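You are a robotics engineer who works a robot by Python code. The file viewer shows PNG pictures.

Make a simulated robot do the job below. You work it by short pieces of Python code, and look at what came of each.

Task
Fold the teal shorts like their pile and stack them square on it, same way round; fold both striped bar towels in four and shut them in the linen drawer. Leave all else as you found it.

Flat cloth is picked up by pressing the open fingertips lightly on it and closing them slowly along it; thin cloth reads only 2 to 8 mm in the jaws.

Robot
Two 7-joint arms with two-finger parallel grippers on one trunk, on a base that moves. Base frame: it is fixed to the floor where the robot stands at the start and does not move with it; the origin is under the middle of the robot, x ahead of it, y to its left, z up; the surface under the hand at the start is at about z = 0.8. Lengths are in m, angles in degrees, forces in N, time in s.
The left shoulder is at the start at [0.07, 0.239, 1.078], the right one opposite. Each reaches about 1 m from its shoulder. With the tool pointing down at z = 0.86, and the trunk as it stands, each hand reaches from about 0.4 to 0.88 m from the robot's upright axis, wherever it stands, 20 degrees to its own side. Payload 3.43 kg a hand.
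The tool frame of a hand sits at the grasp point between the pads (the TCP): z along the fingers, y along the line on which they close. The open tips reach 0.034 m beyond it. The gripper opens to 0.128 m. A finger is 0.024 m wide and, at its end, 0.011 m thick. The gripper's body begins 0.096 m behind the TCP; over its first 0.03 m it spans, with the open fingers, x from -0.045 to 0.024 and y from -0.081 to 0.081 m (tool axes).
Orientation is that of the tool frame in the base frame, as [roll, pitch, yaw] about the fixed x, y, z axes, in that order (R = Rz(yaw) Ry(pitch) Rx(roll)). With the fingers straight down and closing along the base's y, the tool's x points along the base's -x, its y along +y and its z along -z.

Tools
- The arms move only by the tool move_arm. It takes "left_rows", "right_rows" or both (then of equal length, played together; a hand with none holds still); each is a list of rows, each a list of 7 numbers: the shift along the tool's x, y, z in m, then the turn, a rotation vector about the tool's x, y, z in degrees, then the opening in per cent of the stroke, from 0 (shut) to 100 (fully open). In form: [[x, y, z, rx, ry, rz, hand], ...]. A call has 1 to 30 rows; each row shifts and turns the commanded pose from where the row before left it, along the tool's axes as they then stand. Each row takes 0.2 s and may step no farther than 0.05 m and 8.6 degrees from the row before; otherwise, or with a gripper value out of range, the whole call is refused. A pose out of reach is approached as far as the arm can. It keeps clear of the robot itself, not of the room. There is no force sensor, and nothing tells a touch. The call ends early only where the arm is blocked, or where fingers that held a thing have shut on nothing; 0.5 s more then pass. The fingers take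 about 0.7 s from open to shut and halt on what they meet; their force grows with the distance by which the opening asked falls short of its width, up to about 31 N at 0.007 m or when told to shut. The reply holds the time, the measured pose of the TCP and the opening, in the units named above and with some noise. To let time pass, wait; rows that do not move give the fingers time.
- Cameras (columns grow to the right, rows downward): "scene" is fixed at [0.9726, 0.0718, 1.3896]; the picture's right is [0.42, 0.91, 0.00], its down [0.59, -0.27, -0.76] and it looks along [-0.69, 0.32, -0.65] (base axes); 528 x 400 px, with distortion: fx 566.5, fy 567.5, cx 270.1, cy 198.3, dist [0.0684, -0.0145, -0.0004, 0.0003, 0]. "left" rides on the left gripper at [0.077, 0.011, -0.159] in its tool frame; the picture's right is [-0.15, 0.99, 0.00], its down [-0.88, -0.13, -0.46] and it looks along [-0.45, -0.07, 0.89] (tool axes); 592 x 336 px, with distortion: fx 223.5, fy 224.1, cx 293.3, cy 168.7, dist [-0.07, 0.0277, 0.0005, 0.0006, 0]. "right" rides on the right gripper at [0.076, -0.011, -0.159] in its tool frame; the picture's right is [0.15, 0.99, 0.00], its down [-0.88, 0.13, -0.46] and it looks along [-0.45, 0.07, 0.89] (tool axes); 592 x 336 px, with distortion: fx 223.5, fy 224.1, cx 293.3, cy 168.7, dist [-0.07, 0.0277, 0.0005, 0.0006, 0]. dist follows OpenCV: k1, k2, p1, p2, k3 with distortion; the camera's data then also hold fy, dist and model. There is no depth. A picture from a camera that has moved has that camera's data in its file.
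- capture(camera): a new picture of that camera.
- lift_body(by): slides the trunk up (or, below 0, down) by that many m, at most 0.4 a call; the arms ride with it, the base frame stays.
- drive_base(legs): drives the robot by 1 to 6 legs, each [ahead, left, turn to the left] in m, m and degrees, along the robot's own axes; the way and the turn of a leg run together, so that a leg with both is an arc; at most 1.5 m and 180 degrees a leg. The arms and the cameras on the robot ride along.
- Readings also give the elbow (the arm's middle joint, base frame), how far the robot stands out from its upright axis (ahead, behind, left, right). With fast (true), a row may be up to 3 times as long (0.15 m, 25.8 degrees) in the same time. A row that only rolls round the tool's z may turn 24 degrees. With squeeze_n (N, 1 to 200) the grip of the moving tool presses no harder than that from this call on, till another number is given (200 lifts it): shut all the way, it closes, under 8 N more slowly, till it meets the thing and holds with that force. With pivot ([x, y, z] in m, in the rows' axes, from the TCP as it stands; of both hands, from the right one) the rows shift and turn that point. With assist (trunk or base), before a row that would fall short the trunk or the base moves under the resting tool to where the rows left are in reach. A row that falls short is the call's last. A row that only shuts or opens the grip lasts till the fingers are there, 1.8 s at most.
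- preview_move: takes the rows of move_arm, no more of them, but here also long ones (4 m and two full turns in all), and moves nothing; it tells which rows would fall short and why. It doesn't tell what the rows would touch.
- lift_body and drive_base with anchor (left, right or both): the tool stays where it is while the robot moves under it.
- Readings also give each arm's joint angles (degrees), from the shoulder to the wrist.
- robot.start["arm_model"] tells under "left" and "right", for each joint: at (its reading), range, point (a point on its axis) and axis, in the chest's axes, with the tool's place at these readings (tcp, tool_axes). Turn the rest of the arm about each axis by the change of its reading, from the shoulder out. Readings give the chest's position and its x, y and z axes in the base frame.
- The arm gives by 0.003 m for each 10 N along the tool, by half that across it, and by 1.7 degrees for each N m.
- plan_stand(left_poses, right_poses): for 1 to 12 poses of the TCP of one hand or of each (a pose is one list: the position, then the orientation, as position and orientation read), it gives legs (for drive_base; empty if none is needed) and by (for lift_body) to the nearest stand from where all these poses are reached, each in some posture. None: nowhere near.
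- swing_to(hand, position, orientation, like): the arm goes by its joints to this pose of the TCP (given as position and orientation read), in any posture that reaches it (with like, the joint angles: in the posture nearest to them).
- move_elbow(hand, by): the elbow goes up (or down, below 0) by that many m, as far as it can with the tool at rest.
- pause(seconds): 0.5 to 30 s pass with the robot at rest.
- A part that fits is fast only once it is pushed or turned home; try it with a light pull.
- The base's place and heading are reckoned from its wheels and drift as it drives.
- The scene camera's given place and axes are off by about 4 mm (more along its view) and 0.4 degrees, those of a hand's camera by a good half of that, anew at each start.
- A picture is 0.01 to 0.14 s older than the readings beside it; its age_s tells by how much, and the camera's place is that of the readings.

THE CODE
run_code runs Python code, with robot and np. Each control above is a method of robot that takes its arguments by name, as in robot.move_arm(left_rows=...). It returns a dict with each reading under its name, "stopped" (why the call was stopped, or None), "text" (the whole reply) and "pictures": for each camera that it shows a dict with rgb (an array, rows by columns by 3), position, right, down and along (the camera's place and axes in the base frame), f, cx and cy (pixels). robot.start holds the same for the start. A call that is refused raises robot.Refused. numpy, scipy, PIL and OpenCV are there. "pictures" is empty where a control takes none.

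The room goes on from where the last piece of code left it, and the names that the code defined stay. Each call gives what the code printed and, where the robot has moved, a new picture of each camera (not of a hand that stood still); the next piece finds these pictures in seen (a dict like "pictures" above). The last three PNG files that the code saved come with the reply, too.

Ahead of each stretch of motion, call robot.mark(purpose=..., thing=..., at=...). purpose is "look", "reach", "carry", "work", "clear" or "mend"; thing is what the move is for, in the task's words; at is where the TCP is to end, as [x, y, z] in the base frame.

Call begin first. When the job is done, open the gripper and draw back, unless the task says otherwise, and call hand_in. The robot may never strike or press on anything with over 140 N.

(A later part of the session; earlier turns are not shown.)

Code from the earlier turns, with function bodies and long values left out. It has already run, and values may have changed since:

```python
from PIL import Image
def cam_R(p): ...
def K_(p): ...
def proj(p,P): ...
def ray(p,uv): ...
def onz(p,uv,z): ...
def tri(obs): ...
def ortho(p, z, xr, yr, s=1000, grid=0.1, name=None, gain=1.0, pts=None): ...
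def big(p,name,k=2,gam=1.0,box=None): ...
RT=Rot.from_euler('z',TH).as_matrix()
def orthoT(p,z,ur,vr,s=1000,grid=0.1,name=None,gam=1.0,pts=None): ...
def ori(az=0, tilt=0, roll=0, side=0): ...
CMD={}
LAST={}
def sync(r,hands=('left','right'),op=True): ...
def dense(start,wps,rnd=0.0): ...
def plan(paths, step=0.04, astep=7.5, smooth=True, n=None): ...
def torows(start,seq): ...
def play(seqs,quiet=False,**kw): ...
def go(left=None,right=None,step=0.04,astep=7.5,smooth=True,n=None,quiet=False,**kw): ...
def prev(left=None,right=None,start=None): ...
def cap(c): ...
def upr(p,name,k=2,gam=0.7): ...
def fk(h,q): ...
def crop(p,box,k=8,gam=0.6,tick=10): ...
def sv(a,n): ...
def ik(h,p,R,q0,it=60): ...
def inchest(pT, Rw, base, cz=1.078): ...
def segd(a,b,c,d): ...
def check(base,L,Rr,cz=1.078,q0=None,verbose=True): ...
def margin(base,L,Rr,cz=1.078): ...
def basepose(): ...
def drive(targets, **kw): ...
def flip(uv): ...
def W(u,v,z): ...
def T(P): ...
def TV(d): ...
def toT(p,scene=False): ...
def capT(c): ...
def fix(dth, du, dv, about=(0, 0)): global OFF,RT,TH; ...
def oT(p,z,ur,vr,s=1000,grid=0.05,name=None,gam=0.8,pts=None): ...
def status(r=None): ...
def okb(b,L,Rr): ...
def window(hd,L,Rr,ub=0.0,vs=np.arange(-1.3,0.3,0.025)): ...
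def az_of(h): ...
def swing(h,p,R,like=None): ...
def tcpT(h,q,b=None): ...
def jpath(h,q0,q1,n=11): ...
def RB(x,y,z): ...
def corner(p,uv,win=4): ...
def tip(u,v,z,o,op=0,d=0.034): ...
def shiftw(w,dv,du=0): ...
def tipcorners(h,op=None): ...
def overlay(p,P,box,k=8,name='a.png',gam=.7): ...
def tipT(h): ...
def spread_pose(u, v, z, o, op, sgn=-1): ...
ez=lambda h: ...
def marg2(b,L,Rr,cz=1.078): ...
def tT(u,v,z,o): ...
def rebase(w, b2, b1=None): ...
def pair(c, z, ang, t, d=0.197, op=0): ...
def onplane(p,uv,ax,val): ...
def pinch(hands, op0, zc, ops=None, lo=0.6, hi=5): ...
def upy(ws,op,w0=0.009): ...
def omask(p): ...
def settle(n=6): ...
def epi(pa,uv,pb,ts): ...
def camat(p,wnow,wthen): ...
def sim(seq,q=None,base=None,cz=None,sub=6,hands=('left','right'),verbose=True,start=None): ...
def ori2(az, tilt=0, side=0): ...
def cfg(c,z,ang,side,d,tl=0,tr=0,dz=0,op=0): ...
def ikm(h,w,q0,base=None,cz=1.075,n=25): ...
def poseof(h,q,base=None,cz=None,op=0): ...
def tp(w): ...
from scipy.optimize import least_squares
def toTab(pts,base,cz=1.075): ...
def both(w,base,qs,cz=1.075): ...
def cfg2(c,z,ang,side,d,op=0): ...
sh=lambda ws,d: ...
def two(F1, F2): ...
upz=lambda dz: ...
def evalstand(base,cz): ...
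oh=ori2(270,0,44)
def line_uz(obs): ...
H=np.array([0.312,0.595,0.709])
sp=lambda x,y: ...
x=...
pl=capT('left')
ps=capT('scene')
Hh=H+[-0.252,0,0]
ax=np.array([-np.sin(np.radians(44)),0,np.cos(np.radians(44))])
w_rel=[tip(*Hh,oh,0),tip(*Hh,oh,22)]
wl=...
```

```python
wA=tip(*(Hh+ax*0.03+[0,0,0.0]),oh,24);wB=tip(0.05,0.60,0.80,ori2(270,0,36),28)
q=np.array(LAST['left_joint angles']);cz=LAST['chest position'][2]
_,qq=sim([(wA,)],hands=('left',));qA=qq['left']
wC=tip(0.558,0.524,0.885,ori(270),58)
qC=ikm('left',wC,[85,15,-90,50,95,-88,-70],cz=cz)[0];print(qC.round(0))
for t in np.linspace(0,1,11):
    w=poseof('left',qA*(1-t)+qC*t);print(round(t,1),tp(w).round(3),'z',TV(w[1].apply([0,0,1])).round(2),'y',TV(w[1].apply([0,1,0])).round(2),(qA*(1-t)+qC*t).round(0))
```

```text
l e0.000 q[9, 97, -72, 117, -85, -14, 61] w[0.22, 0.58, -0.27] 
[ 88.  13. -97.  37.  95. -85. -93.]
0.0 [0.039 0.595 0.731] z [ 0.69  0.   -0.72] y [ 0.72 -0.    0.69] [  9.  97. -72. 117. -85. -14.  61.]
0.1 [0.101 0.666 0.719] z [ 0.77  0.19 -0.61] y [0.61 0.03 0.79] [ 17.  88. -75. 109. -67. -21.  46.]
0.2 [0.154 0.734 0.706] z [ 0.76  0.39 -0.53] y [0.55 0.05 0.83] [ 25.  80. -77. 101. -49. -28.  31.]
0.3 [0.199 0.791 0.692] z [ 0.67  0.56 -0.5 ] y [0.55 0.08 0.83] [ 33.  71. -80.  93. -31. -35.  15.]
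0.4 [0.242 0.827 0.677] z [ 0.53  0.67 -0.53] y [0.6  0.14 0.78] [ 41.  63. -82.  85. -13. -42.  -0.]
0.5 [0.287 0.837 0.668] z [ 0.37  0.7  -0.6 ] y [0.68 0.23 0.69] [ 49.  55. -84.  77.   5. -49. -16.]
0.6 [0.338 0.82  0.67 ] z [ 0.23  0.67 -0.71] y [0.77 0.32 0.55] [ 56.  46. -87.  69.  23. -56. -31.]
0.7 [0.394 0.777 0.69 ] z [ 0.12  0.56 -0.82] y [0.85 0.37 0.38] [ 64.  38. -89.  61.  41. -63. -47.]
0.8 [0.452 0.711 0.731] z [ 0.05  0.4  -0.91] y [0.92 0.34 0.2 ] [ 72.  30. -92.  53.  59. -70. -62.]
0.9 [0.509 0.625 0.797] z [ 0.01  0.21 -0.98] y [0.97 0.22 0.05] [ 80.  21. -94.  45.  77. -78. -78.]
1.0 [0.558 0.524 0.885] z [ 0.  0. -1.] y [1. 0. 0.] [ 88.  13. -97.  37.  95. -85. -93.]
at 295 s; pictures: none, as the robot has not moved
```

```python
def guided(h,qA,qC,pts,ts,ops,cz,wts=(1,1,1,1,2,2,2),lastR=None):
    out=[]
    for p,t,op in zip(pts,ts,ops):
        qt=qA*(1-t)+qC*t;f=lambda q:np.r_[(tp(poseof(h,q,cz=cz))-p)*3000,(q-qt)*wts]
        q=least_squares(f,qt).x;R=poseof(h,q,cz=cz)[1]
        if t==1 and lastR is not None:R=lastR
        print(np.round(p,3),q.round(0),'z',TV(R.apply([0,0,1])).round(2),'y',TV(R.apply([0,1,0])).round(2));out.append(tip(*p,R,op))
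    return out
wl=[wA]+guided('left',qA,qC,[(0.045,0.62,0.79),(0.11,0.67,0.835),(0.22,0.69,0.865),(0.36,0.66,0.885),(0.48,0.59,0.89),(0.558,0.524,0.885)],[0.08,0.22,0.42,0.65,0.85,1],[26,32,40,48,55,58],cz,lastR=ori(270))
r=prev(left=w_rel+wl);sim([(w,) for w in wl],hands=('left',))
def lowest(w):
    o=w[2]*0.00064;P=[[x,s*(o+0.011),0.034] for x in(-.012,.012) for s in(-1,1)]+[[x,s*0.085,z] for x in(-.06,.03) for s in(-1,1) for z in(-0.096,-0.13)]+[[0.1,s*0.03,-0.15] for s in(-1,1)]
    return T(w[0]+w[1].apply(P))
for w in wl:
    P=lowest(w);print(P[P[:,2].argmin()].round(3),P[:,0].max().round(3))
```

```text
[0.045 0.62  0.79 ] [ 14. 102. -76. 122. -71. -20.  49.] z [ 0.73  0.12 -0.67] y [ 0.67 -0.01  0.74]
[0.11  0.67  0.835] [ 26.  98. -79. 124. -46. -29.  27.] z [ 0.79  0.32 -0.52] y [ 0.55 -0.    0.83]
[0.22  0.69  0.865] [ 44.  85. -80. 124. -10. -43.  -3.] z [ 0.75  0.46 -0.48] y [0.51 0.06 0.86]
[0.36  0.66  0.885] [ 68.  64. -83. 113.  35. -62. -39.] z [ 0.58  0.41 -0.71] y [0.74 0.11 0.67]
[0.48 0.59 0.89] [ 86.  34. -91.  76.  73. -81. -70.] z [ 0.15  0.22 -0.97] y [0.98 0.06 0.16]
[0.558 0.524 0.885] [ 88.  13. -97.  37.  95. -85. -93.] z [ 0.  0. -1.] y [1. 0. 0.]
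every row is in reach
l e0.000 q[9, 97, -72, 117, -85, -14, 61] w[0.22, 0.58, -0.27] 
l e0.000 q[9, 103, -72, 122, -72, -21, 51] w[0.21, 0.58, -0.23] 
l e0.000 q[9, 99, -63, 124, -49, -32, 32] w[0.25, 0.55, -0.22] 
l e0.000 q[14, 84, -47, 124, -7, -42, -9] w[0.35, 0.48, -0.2] 
l e0.000 q[45, 60, -51, 114, 34, -70, -52] w[0.51, 0.38, -0.12] 
l e0.000 q[70, 31, -60, 76, 54, -97, -78] w[0.71, 0.25, -0.05] 
l e0.000 q[78, 11, -60, 37, 61, -97, -96] w[0.81, 0.19, -0.04] 
[0.02  0.583 0.712] 0.058
[0.027 0.608 0.769] 0.065
[0.096 0.659 0.807] 0.131
[0.206 0.677 0.831] 0.244
[0.333 0.644 0.854] 0.395
[0.436 0.576 0.88 ] 0.55
[0.51  0.512 0.885] 0.643
at 295 s; pictures: scene
```

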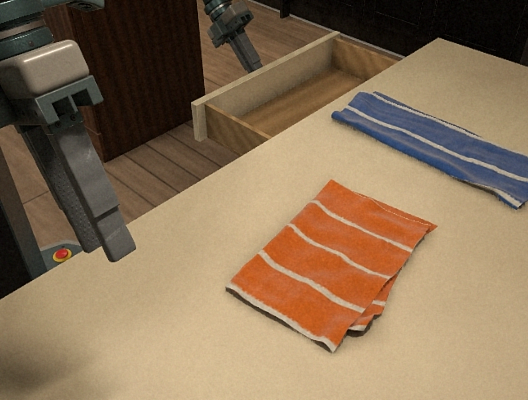

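```python
robot.mark(purpose='clear',thing='linen drawer handle',at=wA[0].tolist())
play({'left':w_rel+[tip(*(Hh+ax*0.012),oh,24),wA]},quiet=True)
robot.mark(purpose='reach',thing='blue bar towel, middle of the strip',at=wl[-1][0].tolist())
go(left=wl[1:],step=0.042)
pl=capT('left');ps=capT('scene')
oT(pl,0.805,(0.30,0.82),(0.38,0.68),1800,name='a.png');big(ps,'b.png',4,0.8,box=(170,0,430,200))
```

```text
left T [0.5568 0.5254 0.9193] err mm [-1.2  1.4  0.3] deg 0.2 open 0.0753 J [78, 12, -58, 41, 60, -99, -94] elb [0.22 0.47 1.12]
right T [ 0.5548 -0.1256  1.0512] err mm [ 0.6 -0.9  0. ] deg 0.1 open 0.0386 J [105, 69, -94, 134, -104, 94, 2] elb [ 0.44 -0.46  1.24]
t 301.6 stopped None base [-7.30e-02 -2.40e-02  2.76e+01] chest z 1.198
at 302 s; pictures: scene, left, a.png, b.png
```

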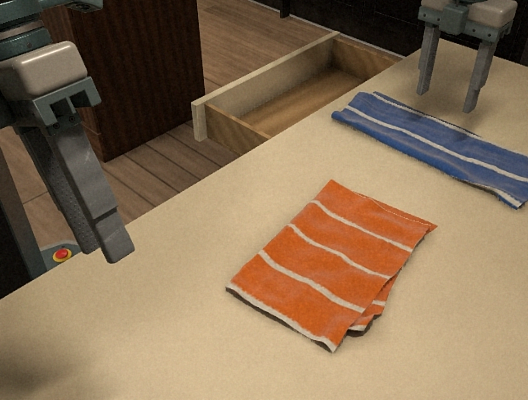

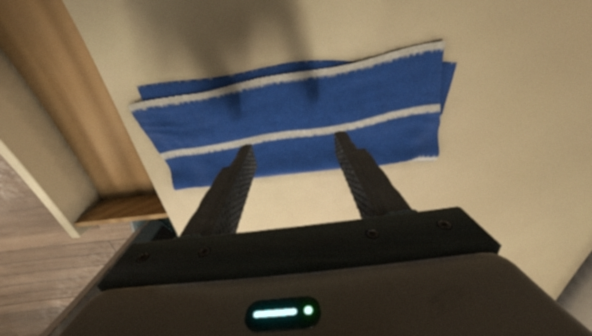

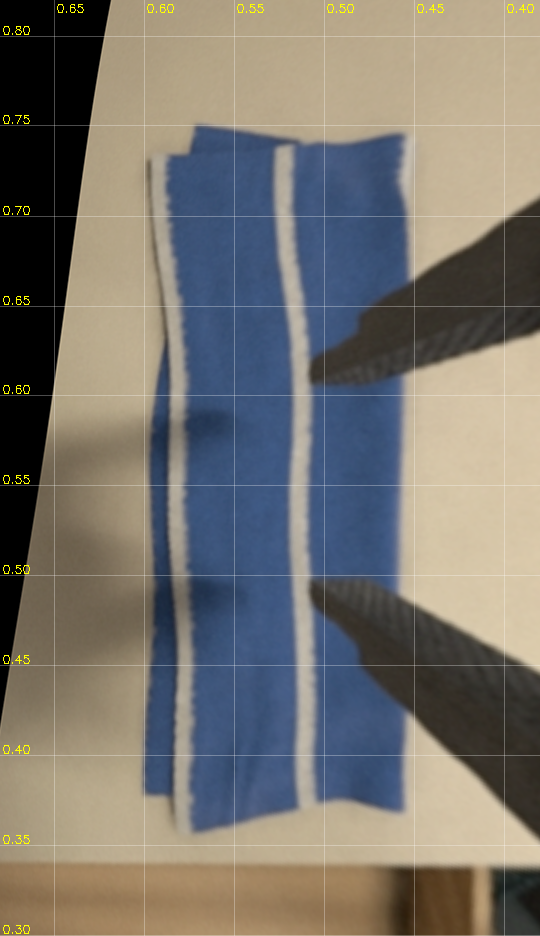

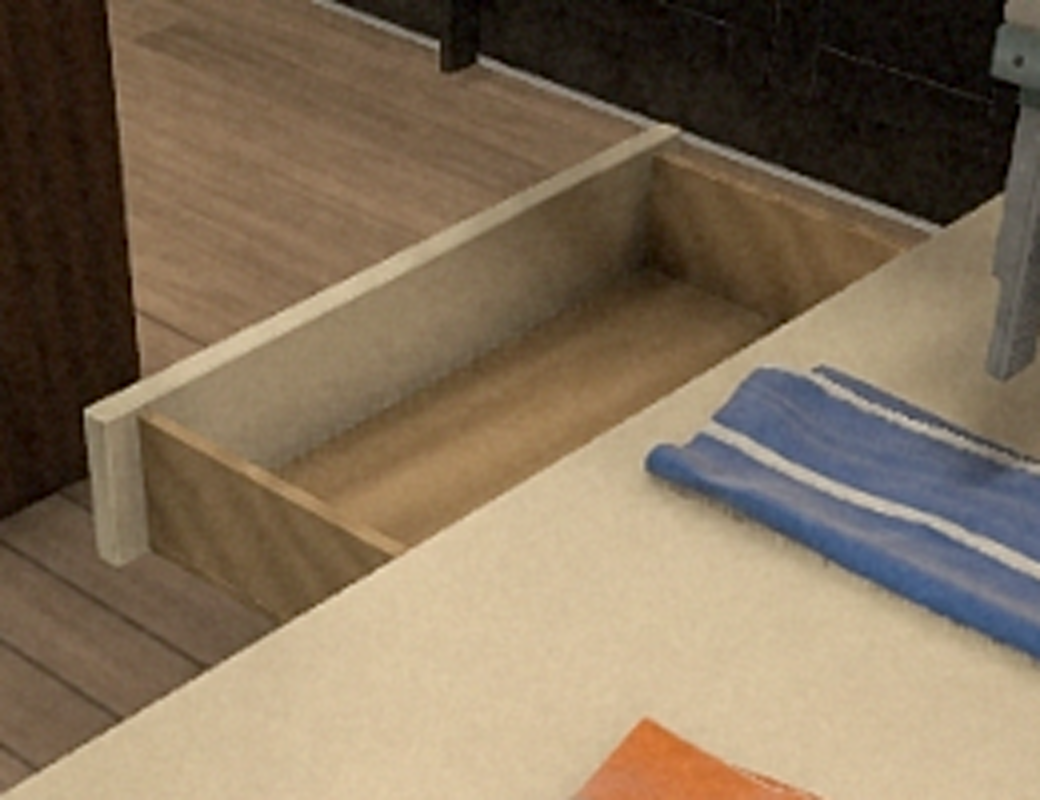

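```python
pl0=pl
robot.mark(purpose='reach',thing='blue bar towel, pinch the middle',at=W(0.555,0.525,0.835).tolist())
go(left=[(W(0.555,0.525,0.875),ori(270),58)],n=1,quiet=True) if False else None
ok=pinch({'left':(0.555,0.525,ori(270))},58,0.835);print(ok)
pl=capT('left');ps=capT('scene')
a=oT(pl0,0.805,(0.30,0.82),(0.38,0.68),1800,name='a.png');b=oT(pl,0.805,(0.30,0.82),(0.38,0.68),1800,name='b.png')
sv(np.concatenate([np.array(Image.open('a.png')),np.array(Image.open('b.png'))],1),'c.png');big(ps,'a.png',4,0.8,box=(310,40,528,230))
```

```text
left T [0.5541 0.5258 0.8362] err mm [-0.9  0.8  1.2] deg 0.1 open 0.0741 J [72, 11, -59, 37, 57, -91, -97] elb [0.22 0.46 1.08]
right T [ 0.5548 -0.1257  1.0511] err mm [ 0.5 -1.  -0.1] deg 0.1 open 0.0386 J [105, 69, -94, 134, -104, 94, 2] elb [ 0.44 -0.46  1.24]
t 303.7 stopped None base [-7.30e-02 -2.40e-02  2.76e+01] chest z 1.198
left T [0.5543 0.526  0.8362] err mm [-0.7  1.   1.2] deg 0.2 open 0.0031 J [72, 11, -59, 37, 57, -91, -97] elb [0.22 0.46 1.08]
right T [ 0.5549 -0.1258  1.0512] err mm [ 0.6 -1.1  0. ] deg 0.1 open 0.0386 J [105, 69, -94, 134, -104, 94, 2] elb [ 0.44 -0.46  1.24]
t 307.5 stopped None base [-7.30e-02 -2.40e-02  2.76e+01] chest z 1.198
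True
at 308 s; pictures: scene, left, b.png, c.png, a.png
```

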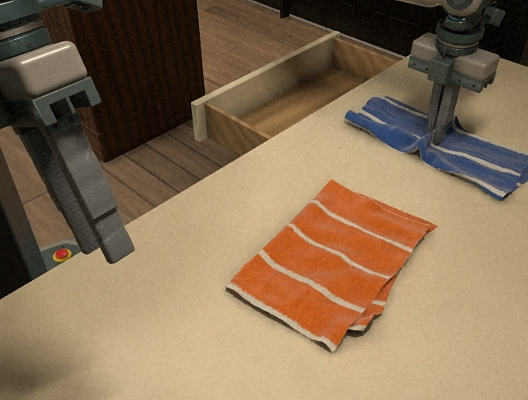

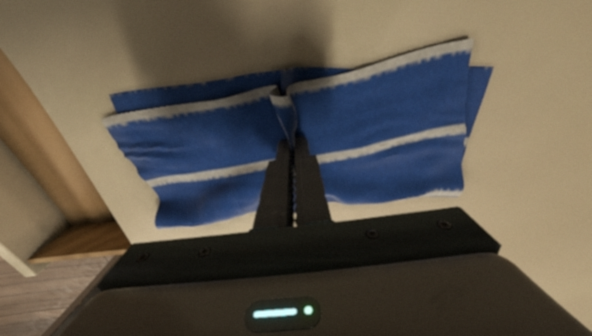

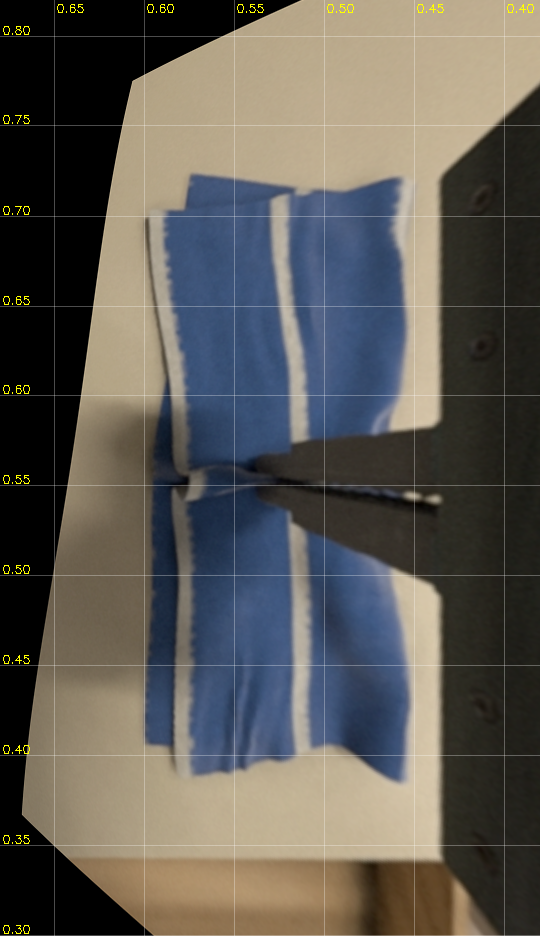

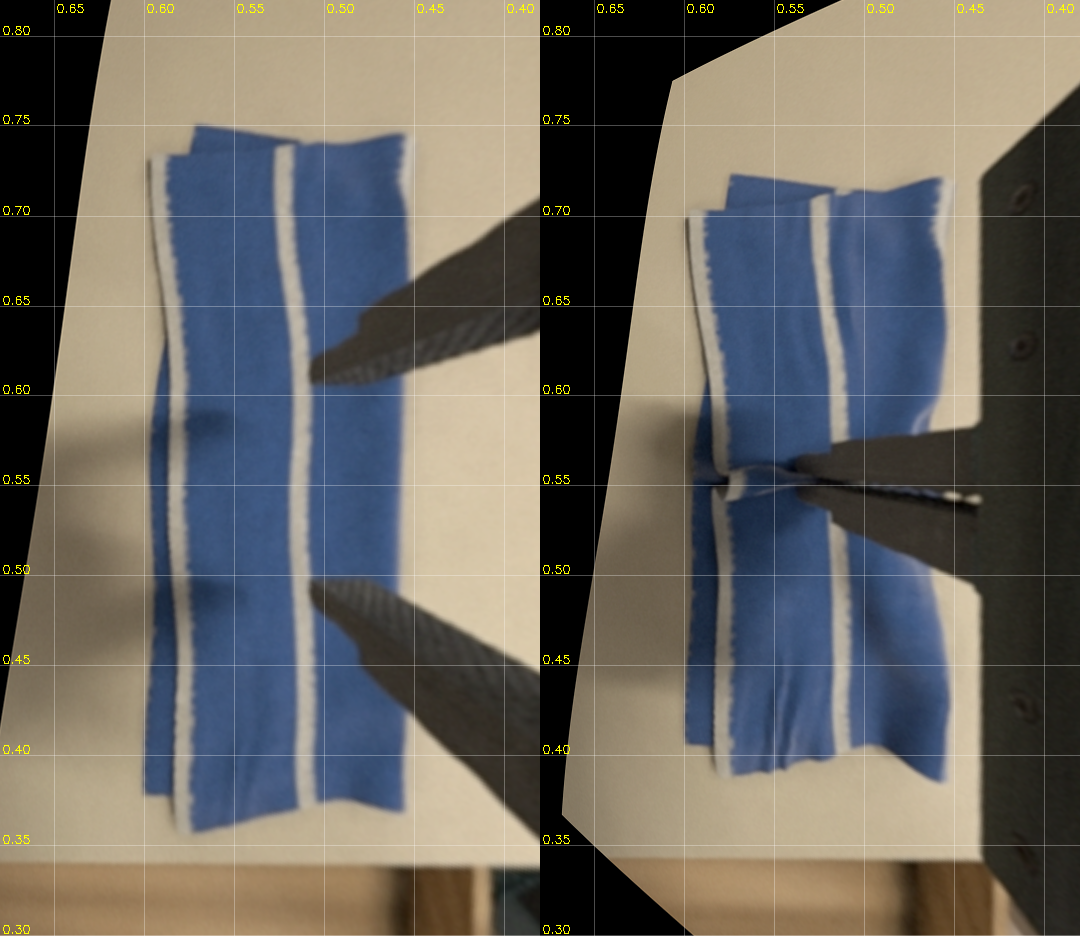

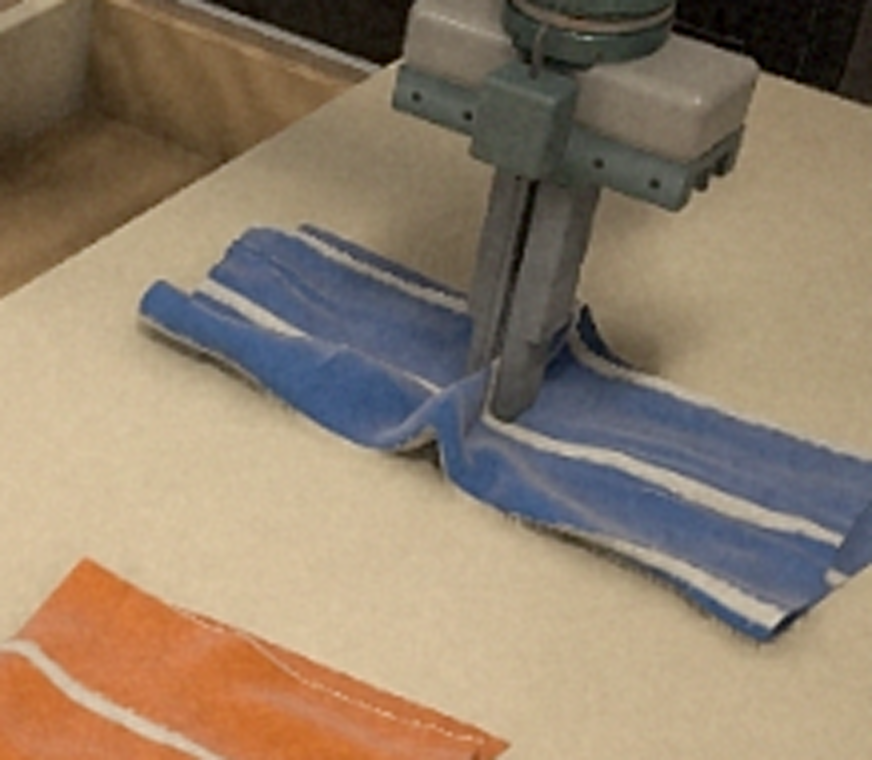

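```python
robot.mark(purpose='work',thing='blue bar towel, second fold',at=tip(0.54,0.53,1.02,ori(270))[0].tolist())
go(left=[tip(0.555,0.525,0.865,ori(270),0)],step=0.022)
pl=capT('left');ps=capT('scene')
big(pl,'b.png',4,0.6,box=(150,30,450,230));big(ps,'a.png',4,0.8,box=(310,20,528,230))
```

```text
left T [0.554  0.5262 0.8989] err mm [-1.   1.2 -0.1] deg 0.3 open 0.0031 J [76, 12, -57, 42, 58, -98, -95] elb [0.22 0.47 1.11]
right T [ 0.5549 -0.1256  1.0512] err mm [ 0.6 -0.9  0. ] deg 0.1 open 0.0386 J [105, 69, -94, 134, -104, 94, 2] elb [ 0.44 -0.46  1.24]
t 308.9 stopped None base [-7.30e-02 -2.40e-02  2.76e+01] chest z 1.1979
at 309 s; pictures: scene, left, b.png, a.png
```

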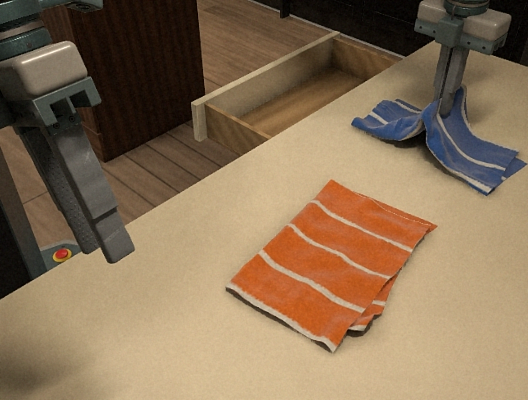

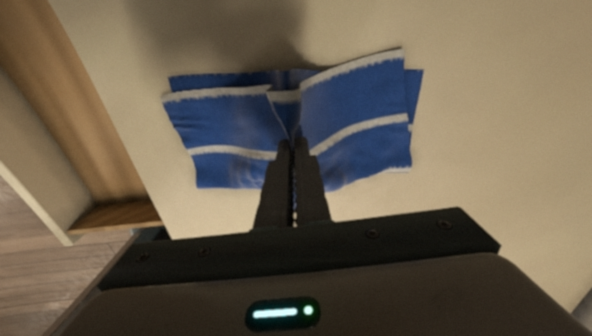

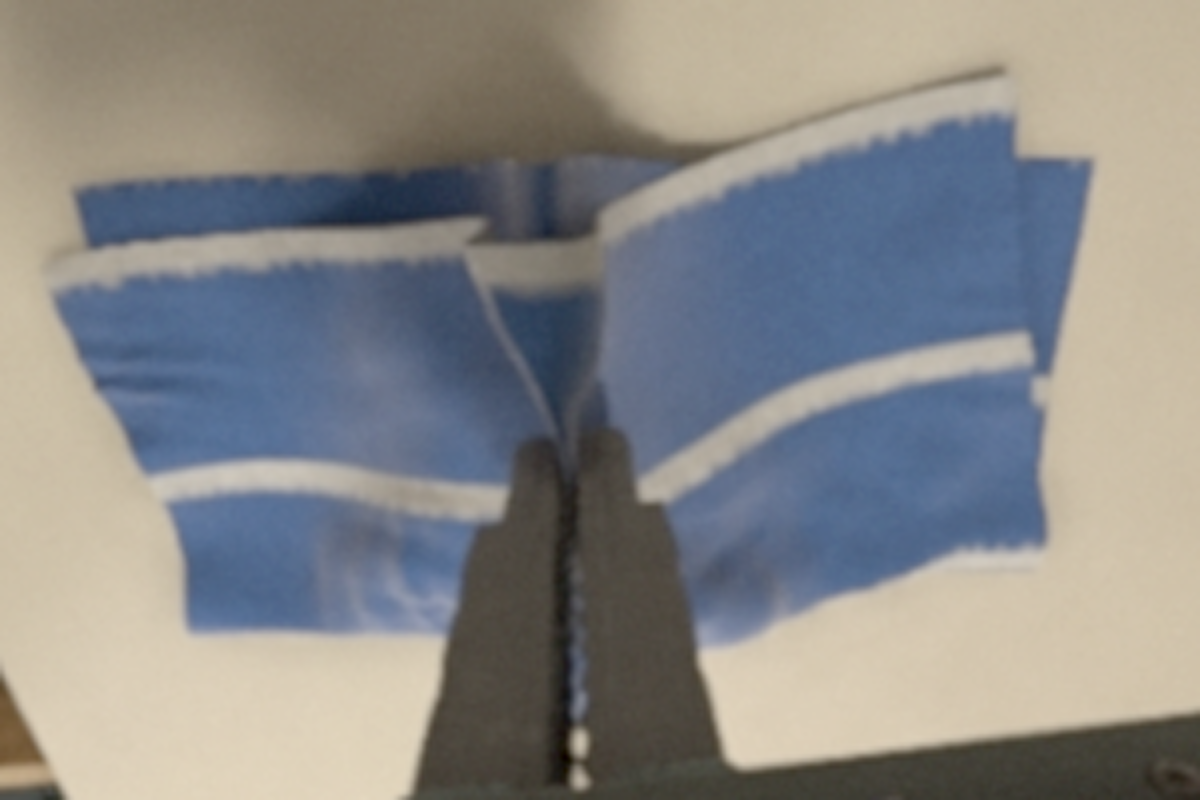

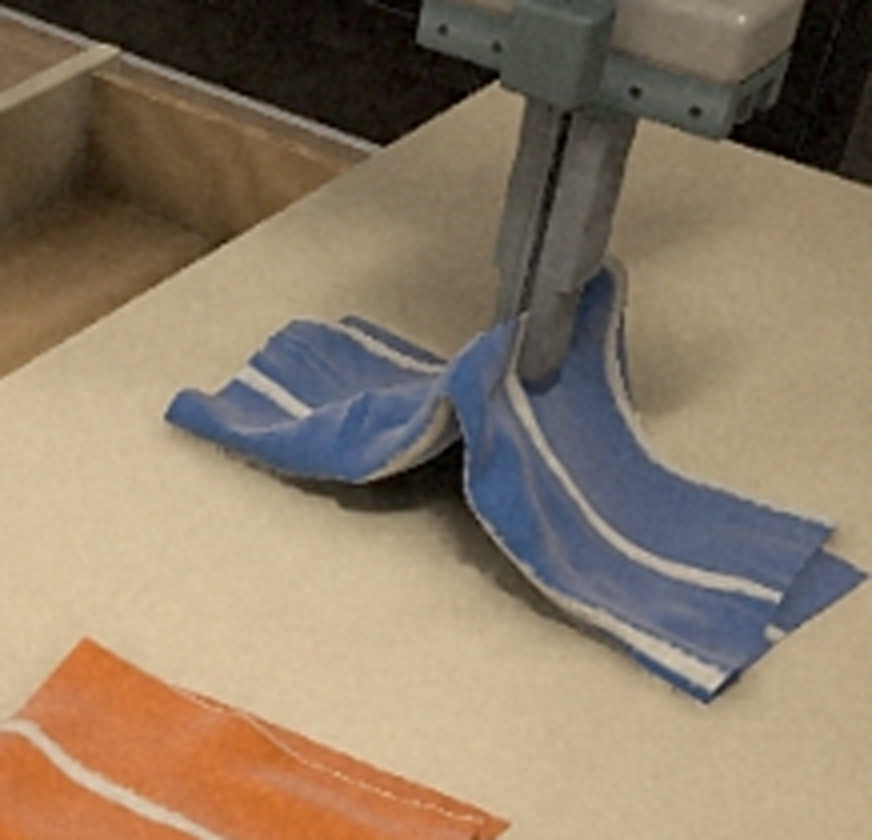

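```python
print('bottom',onz(pl,[(168.6,77),(423,69.5)],0.802).round(3).tolist(),'top',onz(pl,[(161,95),(402,47)],0.806).round(3).tolist())
print('at pinch: bottom 0.405/0.723, top 0.388/0.703')
sv(crop(pl,(240,45,340,150),9,0.55),'a.png');sv(crop(ps,(385,75,485,175),9,0.55),'b.png')
```

```text
bottom [[0.428, 0.605, 0.802], [0.701, 0.572, 0.802]] top [[0.414, 0.588, 0.806], [0.676, 0.597, 0.806]]
at pinch: bottom 0.405/0.723, top 0.388/0.703
at 309 s; pictures: a.png, b.png
```

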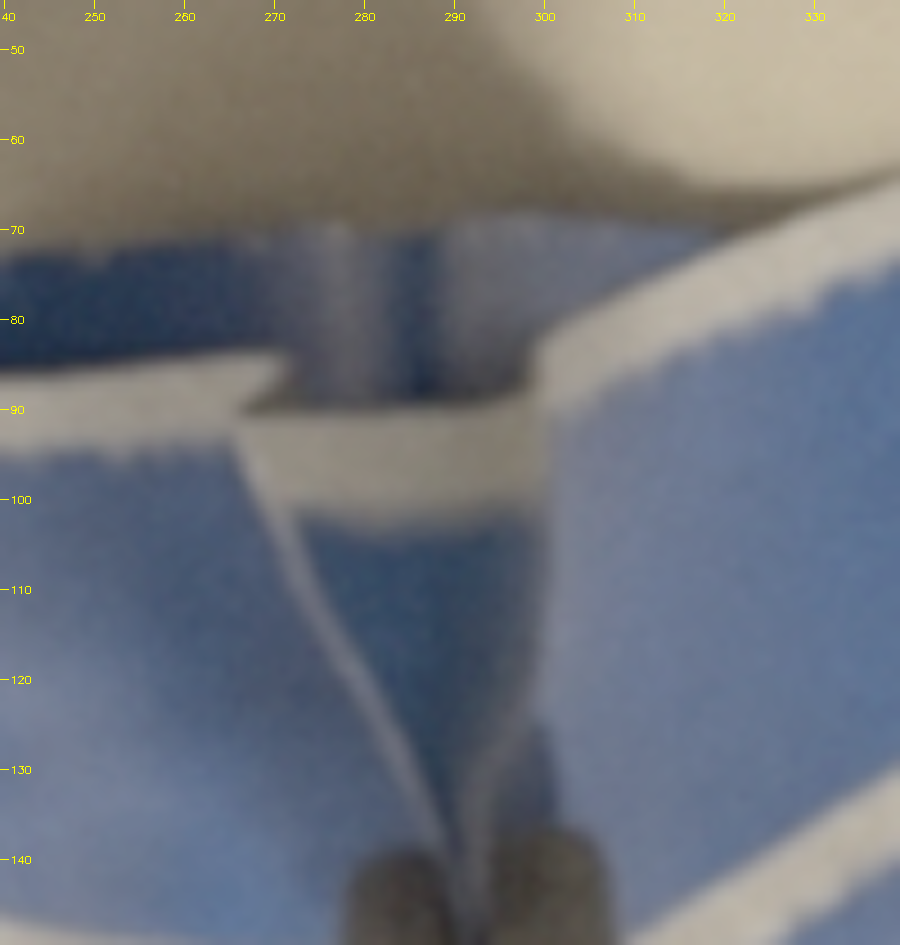

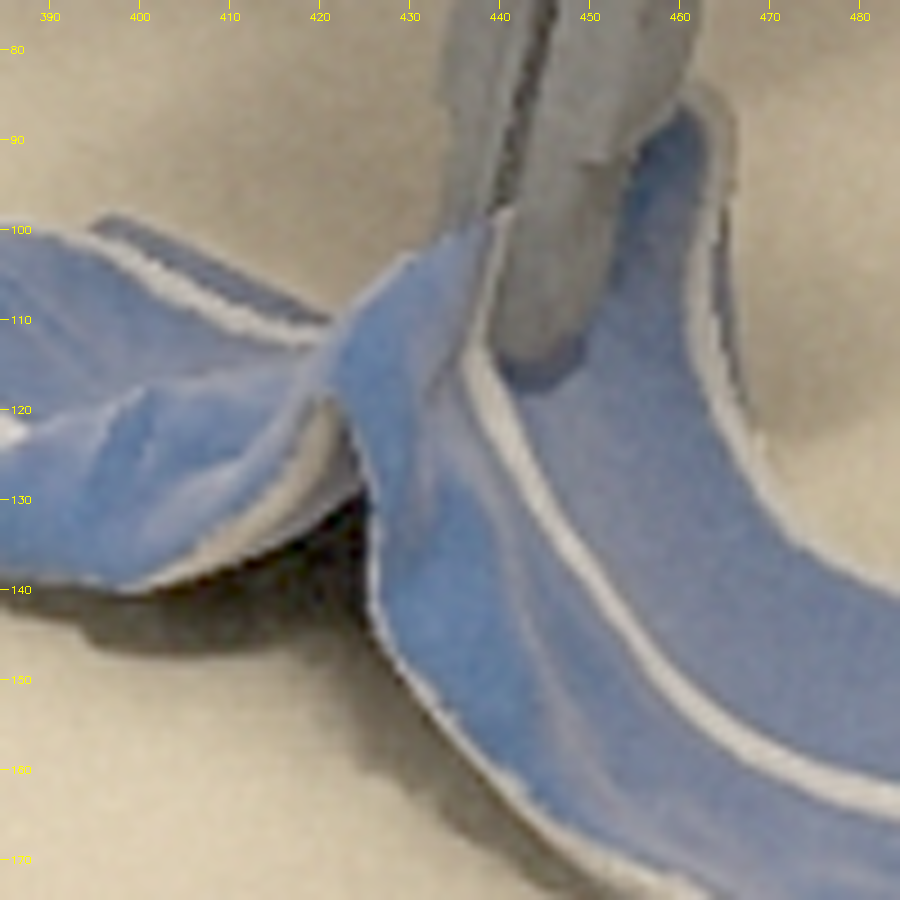

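```python
w1=tip(0.555,0.525,0.945,ori(270),0);w2=tip(0.535,0.535,1.0,ori2(280,0,4),0);w3=tip(0.46,0.57,1.005,ori2(305,0,8),0)
ud=0.22
into=[tip(0.30,0.68,0.99,ori2(345,0,14),0),tip(ud,0.745,0.95,ori2(360,0,18),0),tip(ud,0.762,0.865,ori2(360,0,22),0)]
lay=[tip(ud,0.735,0.835,ori2(360,0,28),0),tip(ud,0.635,0.735,ori2(360,0,47),0),tip(ud,0.61,0.71,ori2(360,0,50),0)]
outw=[tip(ud,0.575,0.72,ori2(360,0,48),26),tip(ud,0.57,0.80,ori2(360,0,30),30)]
r=prev(left=[w1,w2,w3]+into+lay+outw);sim([(w,) for w in [w1,w2,w3]+into+lay+outw],hands=('left',))
if 'every row' in r['text']:
    go(left=[w1,w2,w3],step=0.026,astep=6)
    pl=capT('left');ps=capT('scene');pr=capT('right')
    big(pl,'b.png',4,0.6,box=(150,30,450,230));big(ps,'a.png',4,0.8,box=(310,0,528,200))
```

```text
every row is in reach
l e0.000 q[81, 11, -56, 40, 59, -103, -95] w[0.81, 0.19, 0.02] 
l e0.000 q[81, 17, -53, 53, 60, -108, -80] w[0.78, 0.22, 0.07] 
l e0.000 q[74, 29, -47, 76, 59, -114, -50] w[0.71, 0.27, 0.07] 
l e0.000 q[66, 50, -44, 95, 60, -115, -14] w[0.61, 0.4, 0.05] 
l e0.000 q[58, 59, -42, 97, 57, -110, -6] w[0.57, 0.47, 0.01] 
l e0.000 q[50, 59, -45, 96, 49, -100, -4] w[0.57, 0.47, -0.08] 
l e0.000 q[46, 59, -48, 103, 42, -99, 3] w[0.55, 0.42, -0.12] 
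l e0.000 q[36, 48, -63, 111, 10, -108, 22] w[0.47, 0.27, -0.28] 
l e0.000 q[34, 44, -67, 110, 4, -110, 25] w[0.45, 0.24, -0.31] 
l e0.000 q[34, 42, -66, 114, 6, -115, 26] w[0.44, 0.21, -0.3] 
l e0.000 q[42, 49, -55, 122, 35, -115, 24] w[0.47, 0.27, -0.16] 
left T [0.4547 0.5679 1.0384] err mm [-1.4  0.7 -0.3] deg 0.2 open 0.0031 J [84, 35, -66, 77, 74, -103, -44] elb [0.1  0.58 1.17]
right T [ 0.5546 -0.1252  1.0511] err mm [ 0.3 -0.4 -0.1] deg 0.1 open 0.0386 J [105, 69, -94, 134, -104, 94, 2] elb [ 0.44 -0.46  1.24]
t 312.2 stopped None base [-7.30e-02 -2.40e-02  2.76e+01] chest z 1.1971
at 312 s; pictures: scene, left, b.png, a.png
```

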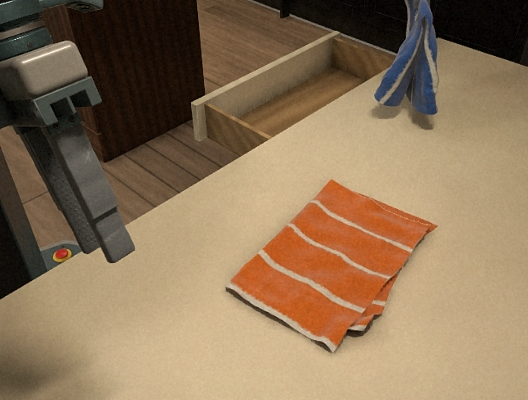

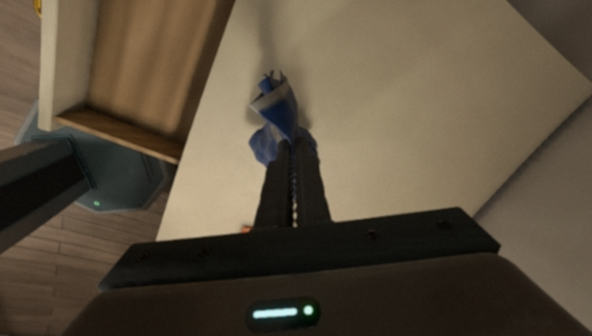

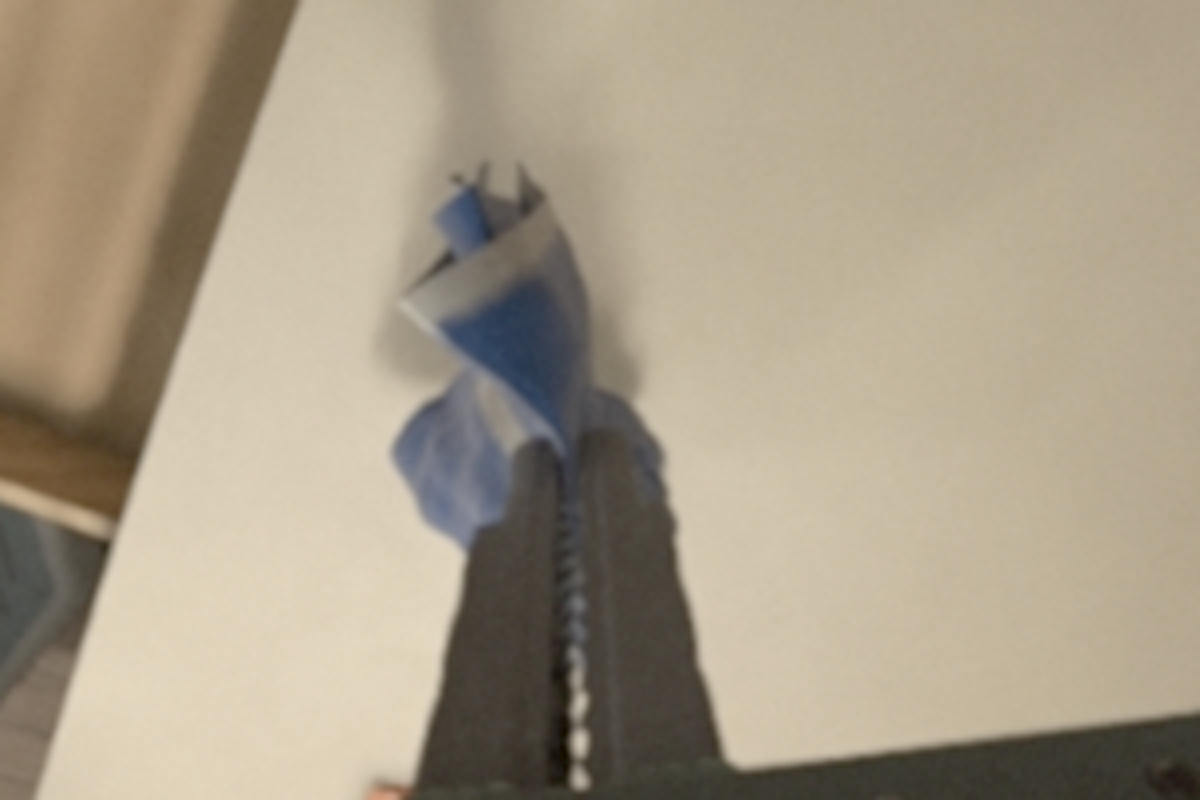

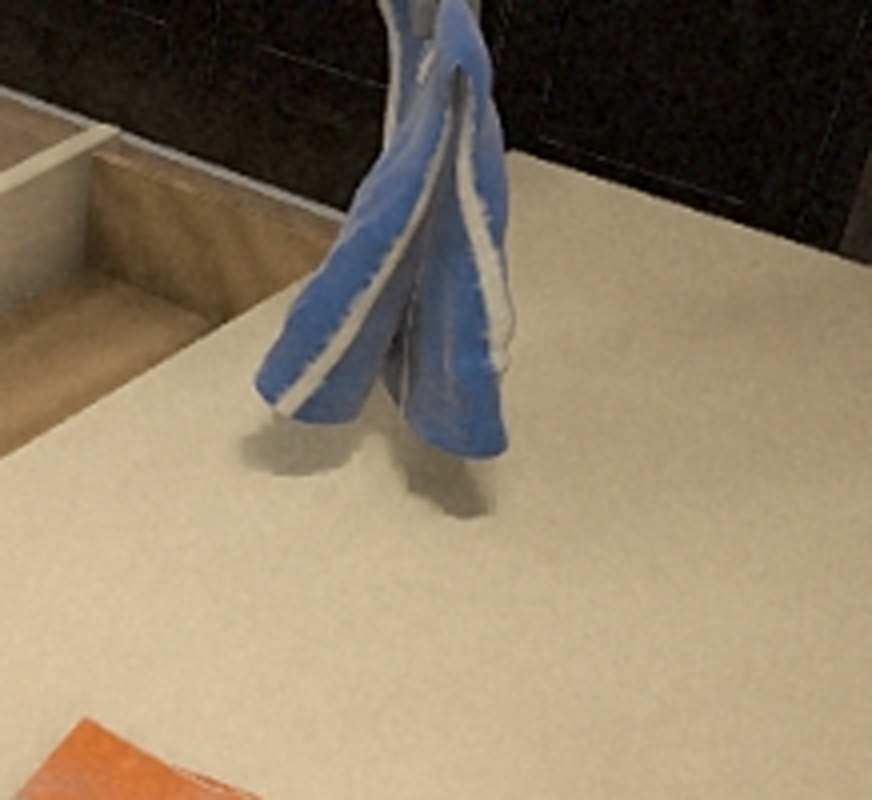

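```python
into=[tip(0.31,0.67,0.995,ori2(343,0,13),0),tip(0.235,0.735,0.965,ori2(360,0,17),0),tip(0.235,0.748,0.92,ori2(360,0,19),0),tip(0.24,0.775,0.875,ori2(360,0,22),0)]
lay=[tip(0.225,0.755,0.848,ori2(360,0,26),0),tip(0.215,0.648,0.738,ori2(360,0,46),0),tip(0.215,0.615,0.712,ori2(360,0,50),0)]
outw=[tip(0.215,0.575,0.72,ori2(360,0,48),26),tip(0.215,0.57,0.80,ori2(360,0,30),30)]
r=prev(left=into+lay+outw)
for w in lay[-1:]+outw[:1]: print(lowest(w).round(3)[[0,1,2,3,4,5,6,7,8,9,10,11,12,13]].tolist())
if 'every row' in r['text']:
    robot.mark(purpose='carry',thing='blue bar towel, into the linen drawer',at=lay[-1][0].tolist())
    s=plan({'left':into},step=0.03,astep=6);keep=CMD['left'];CMD['left']=list(into[-1])
    s['left']+=plan({'left':lay},step=0.022)['left'];CMD['left']=keep
    play(s)
    pl=capT('left');ps=capT('scene')
    big(pl,'b.png',2,0.6);big(ps,'a.png',4,0.8,box=(170,0,430,200))
```

```text
every row is in reach
[[0.227, 0.608, 0.704], [0.227, 0.622, 0.72], [0.203, 0.608, 0.704], [0.203, 0.622, 0.72], [0.275, 0.461, 0.73], [0.275, 0.435, 0.752], [0.275, 0.57, 0.861], [0.275, 0.544, 0.883], [0.185, 0.461, 0.73], [0.185, 0.435, 0.752], [0.185, 0.57, 0.861], [0.185, 0.544, 0.883], [0.115, 0.455, 0.807], [0.115, 0.493, 0.853]]
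[[0.227, 0.557, 0.699], [0.227, 0.593, 0.741], [0.203, 0.557, 0.699], [0.203, 0.593, 0.741], [0.275, 0.422, 0.744], [0.275, 0.396, 0.767], [0.275, 0.535, 0.87], [0.275, 0.51, 0.893], [0.185, 0.422, 0.744], [0.185, 0.396, 0.767], [0.185, 0.535, 0.87], [0.185, 0.51, 0.893], [0.115, 0.418, 0.821], [0.115, 0.458, 0.865]]
left T [0.2137 0.5891 0.7337] err mm [-1.3  0.2 -0.2] deg 0.1 open 0.0031 J [50, 48, -88, 111, 16, -107, 40] elb [-0.05  0.59  1.  ]
right T [ 0.5543 -0.125   1.0512] err mm [ 0.  -0.3  0. ] deg 0.1 open 0.0386 J [104, 69, -94, 134, -104, 94, 2] elb [ 0.44 -0.46  1.24]
t 319.9 stopped None base [-7.30e-02 -2.40e-02  2.76e+01] chest z 1.1975
at 320 s; pictures: scene, left, b.png, a.png
```

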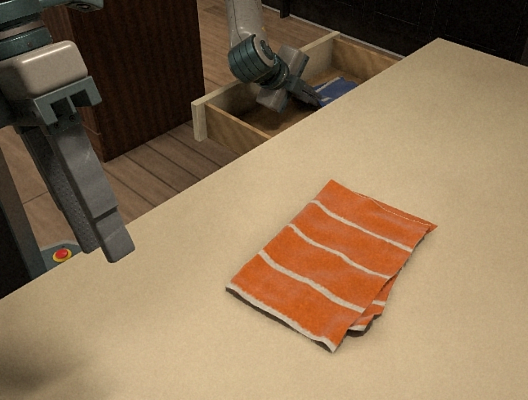

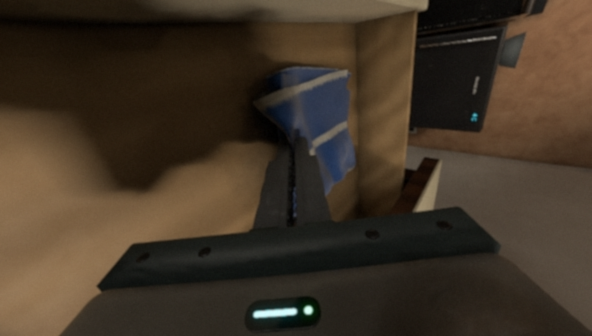

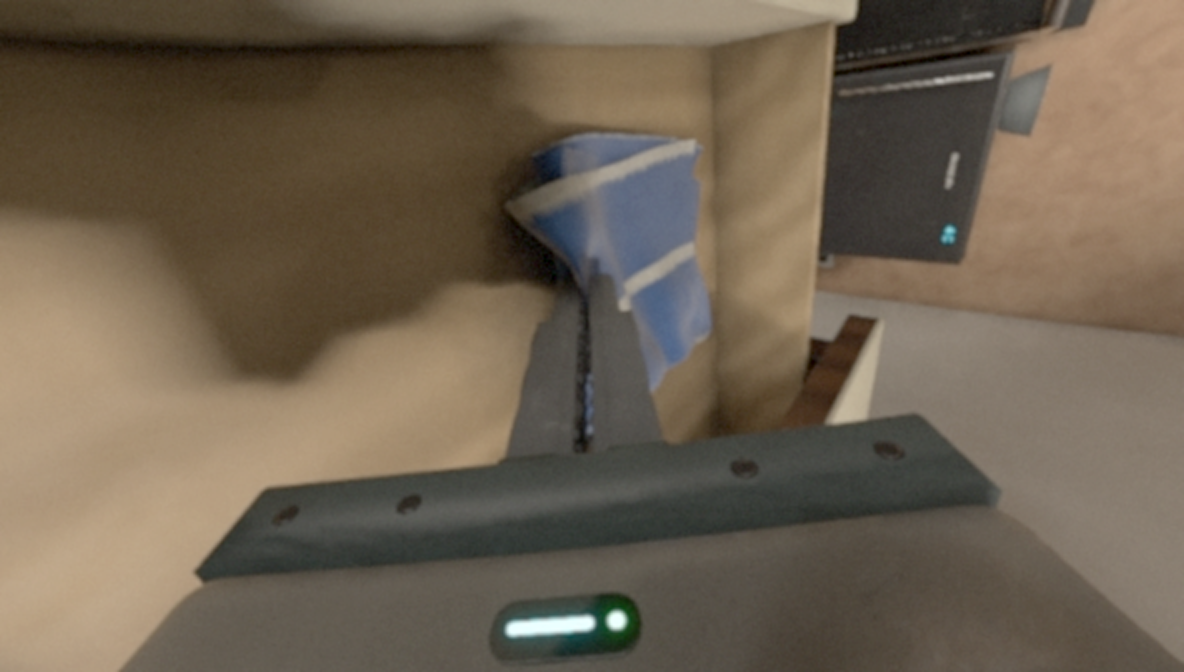

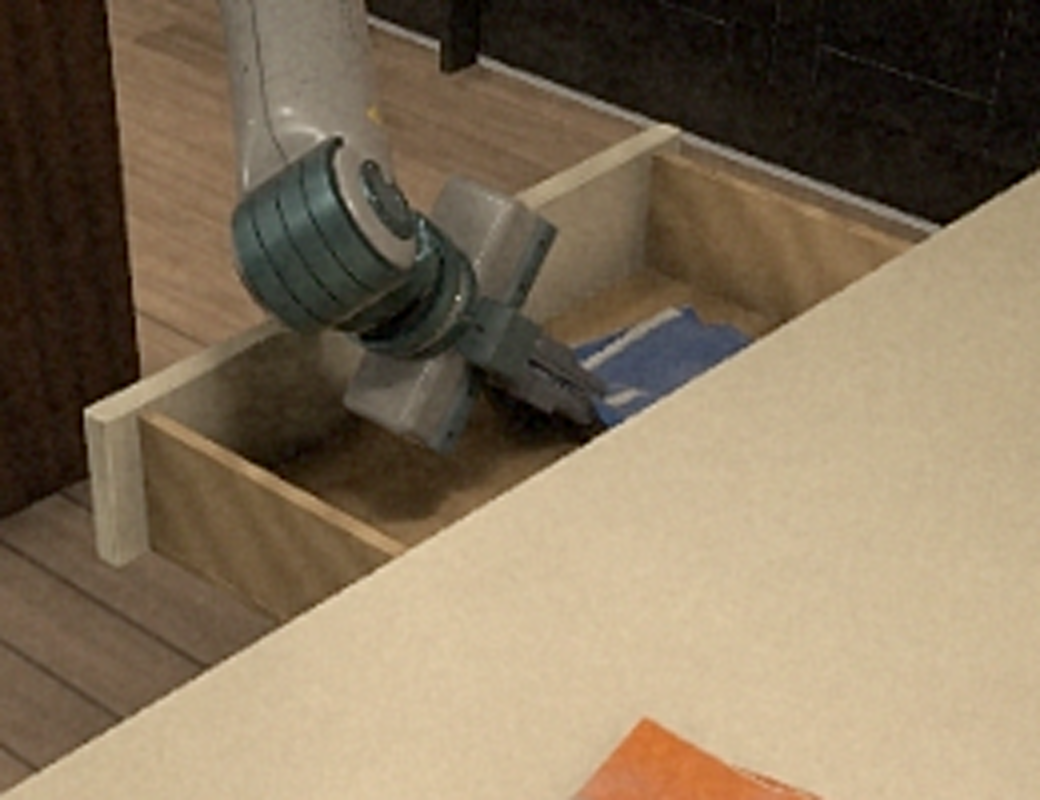

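```python
oT(pl,0.697,(0.08,0.36),(0.52,0.84),2600,name='a.png',gam=0.6);sv(crop(pl,(240,50,380,210),6,0.55),'b.png')
```

```text
at 320 s; pictures: a.png, b.png
```

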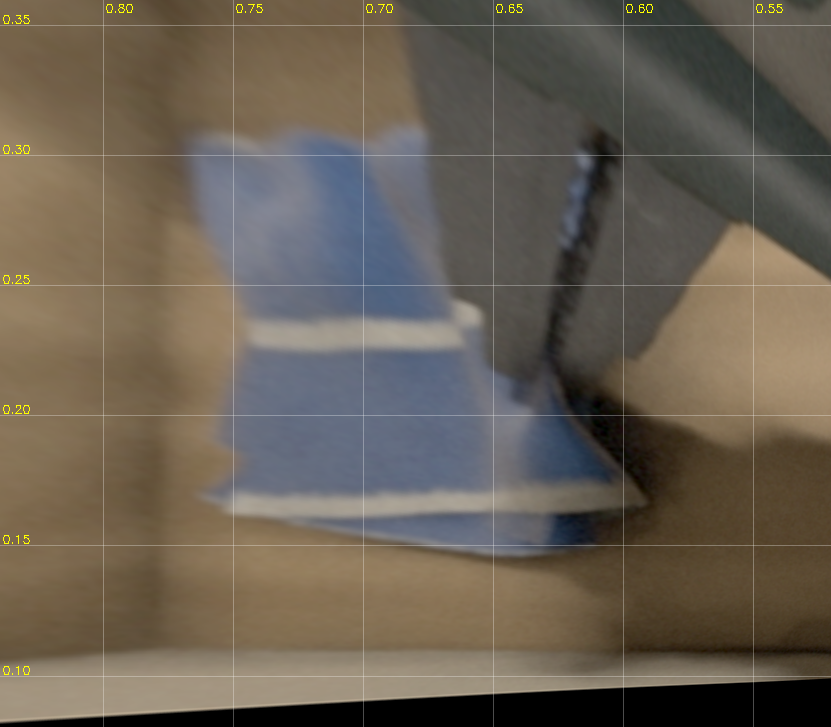

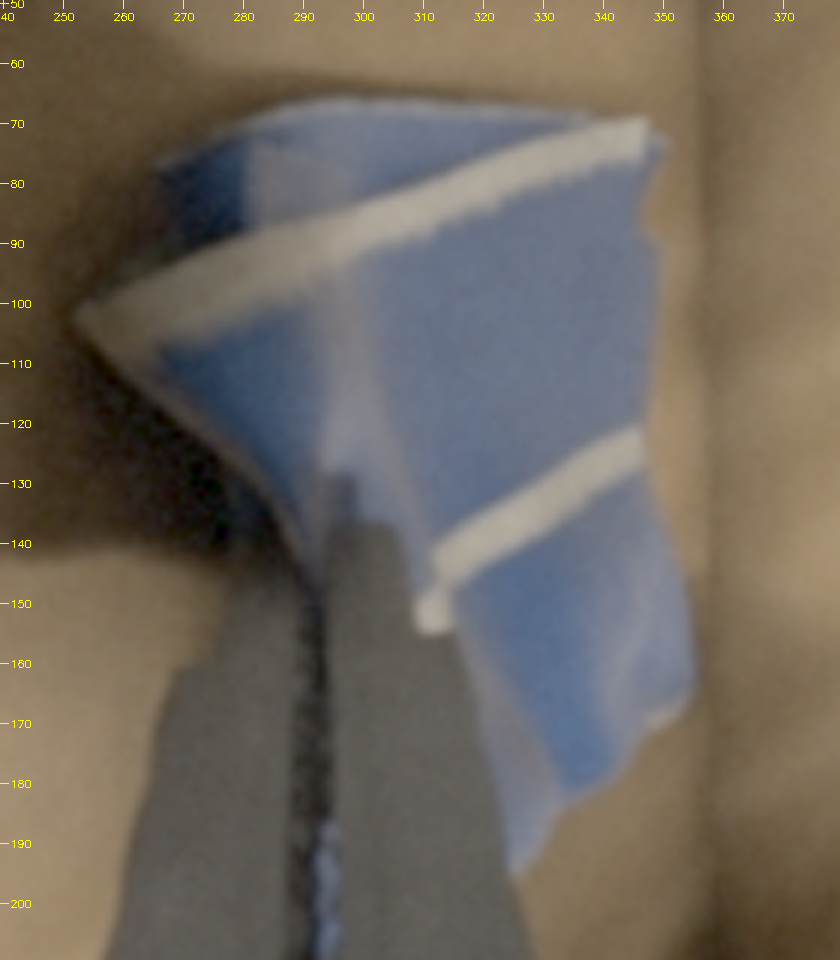

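```python
rl=[upy((lay[-1],),op,0.003)[0] for op in(10,19,26)]
o1=(rl[-1][0]+RT@np.array([0,-0.032,0.008]),rl[-1][1],26)
o2=tip(0.215,0.575,0.79,ori2(360,0,30),34);o3=tip(0.225,0.57,0.875,ori2(360,0,8),50)
print(lowest(o1).round(3)[[4,5]].tolist())
r=prev(left=rl+[o1,o2,o3])
if 'every row' in r['text']:
    robot.mark(purpose='clear',thing='blue bar towel',at=o3[0].tolist())
    keep=CMD['left'];CMD['left']=list(rl[-1]);s=rl+plan({'left':[o1,o2,o3]},step=0.028)['left'];CMD['left']=keep
    play({'left':s})
    pl=capT('left');ps=capT('scene')
    oT(pl,0.697,(0.06,0.40),(0.35,0.84),2200,name='a.png',gam=0.6);big(ps,'b.png',4,0.8,box=(170,0,430,200))
```

```text
[[0.275, 0.439, 0.75], [0.275, 0.412, 0.772]]
every row is in reach
left T [0.2231 0.5658 0.9086] err mm [-1.9  0.5 -0.1] deg 0.1 open 0.064 J [63, 61, -64, 116, 72, -101, 23] elb [-0.1   0.64  1.1 ]
right T [ 0.5543 -0.1248  1.0513] err mm [-0.  -0.   0.1] deg 0.1 open 0.0386 J [104, 69, -94, 134, -104, 94, 2] elb [ 0.44 -0.46  1.24]
t 323.0 stopped None base [-7.30e-02 -2.40e-02  2.76e+01] chest z 1.1977
at 323 s; pictures: scene, left, a.png, b.png
```

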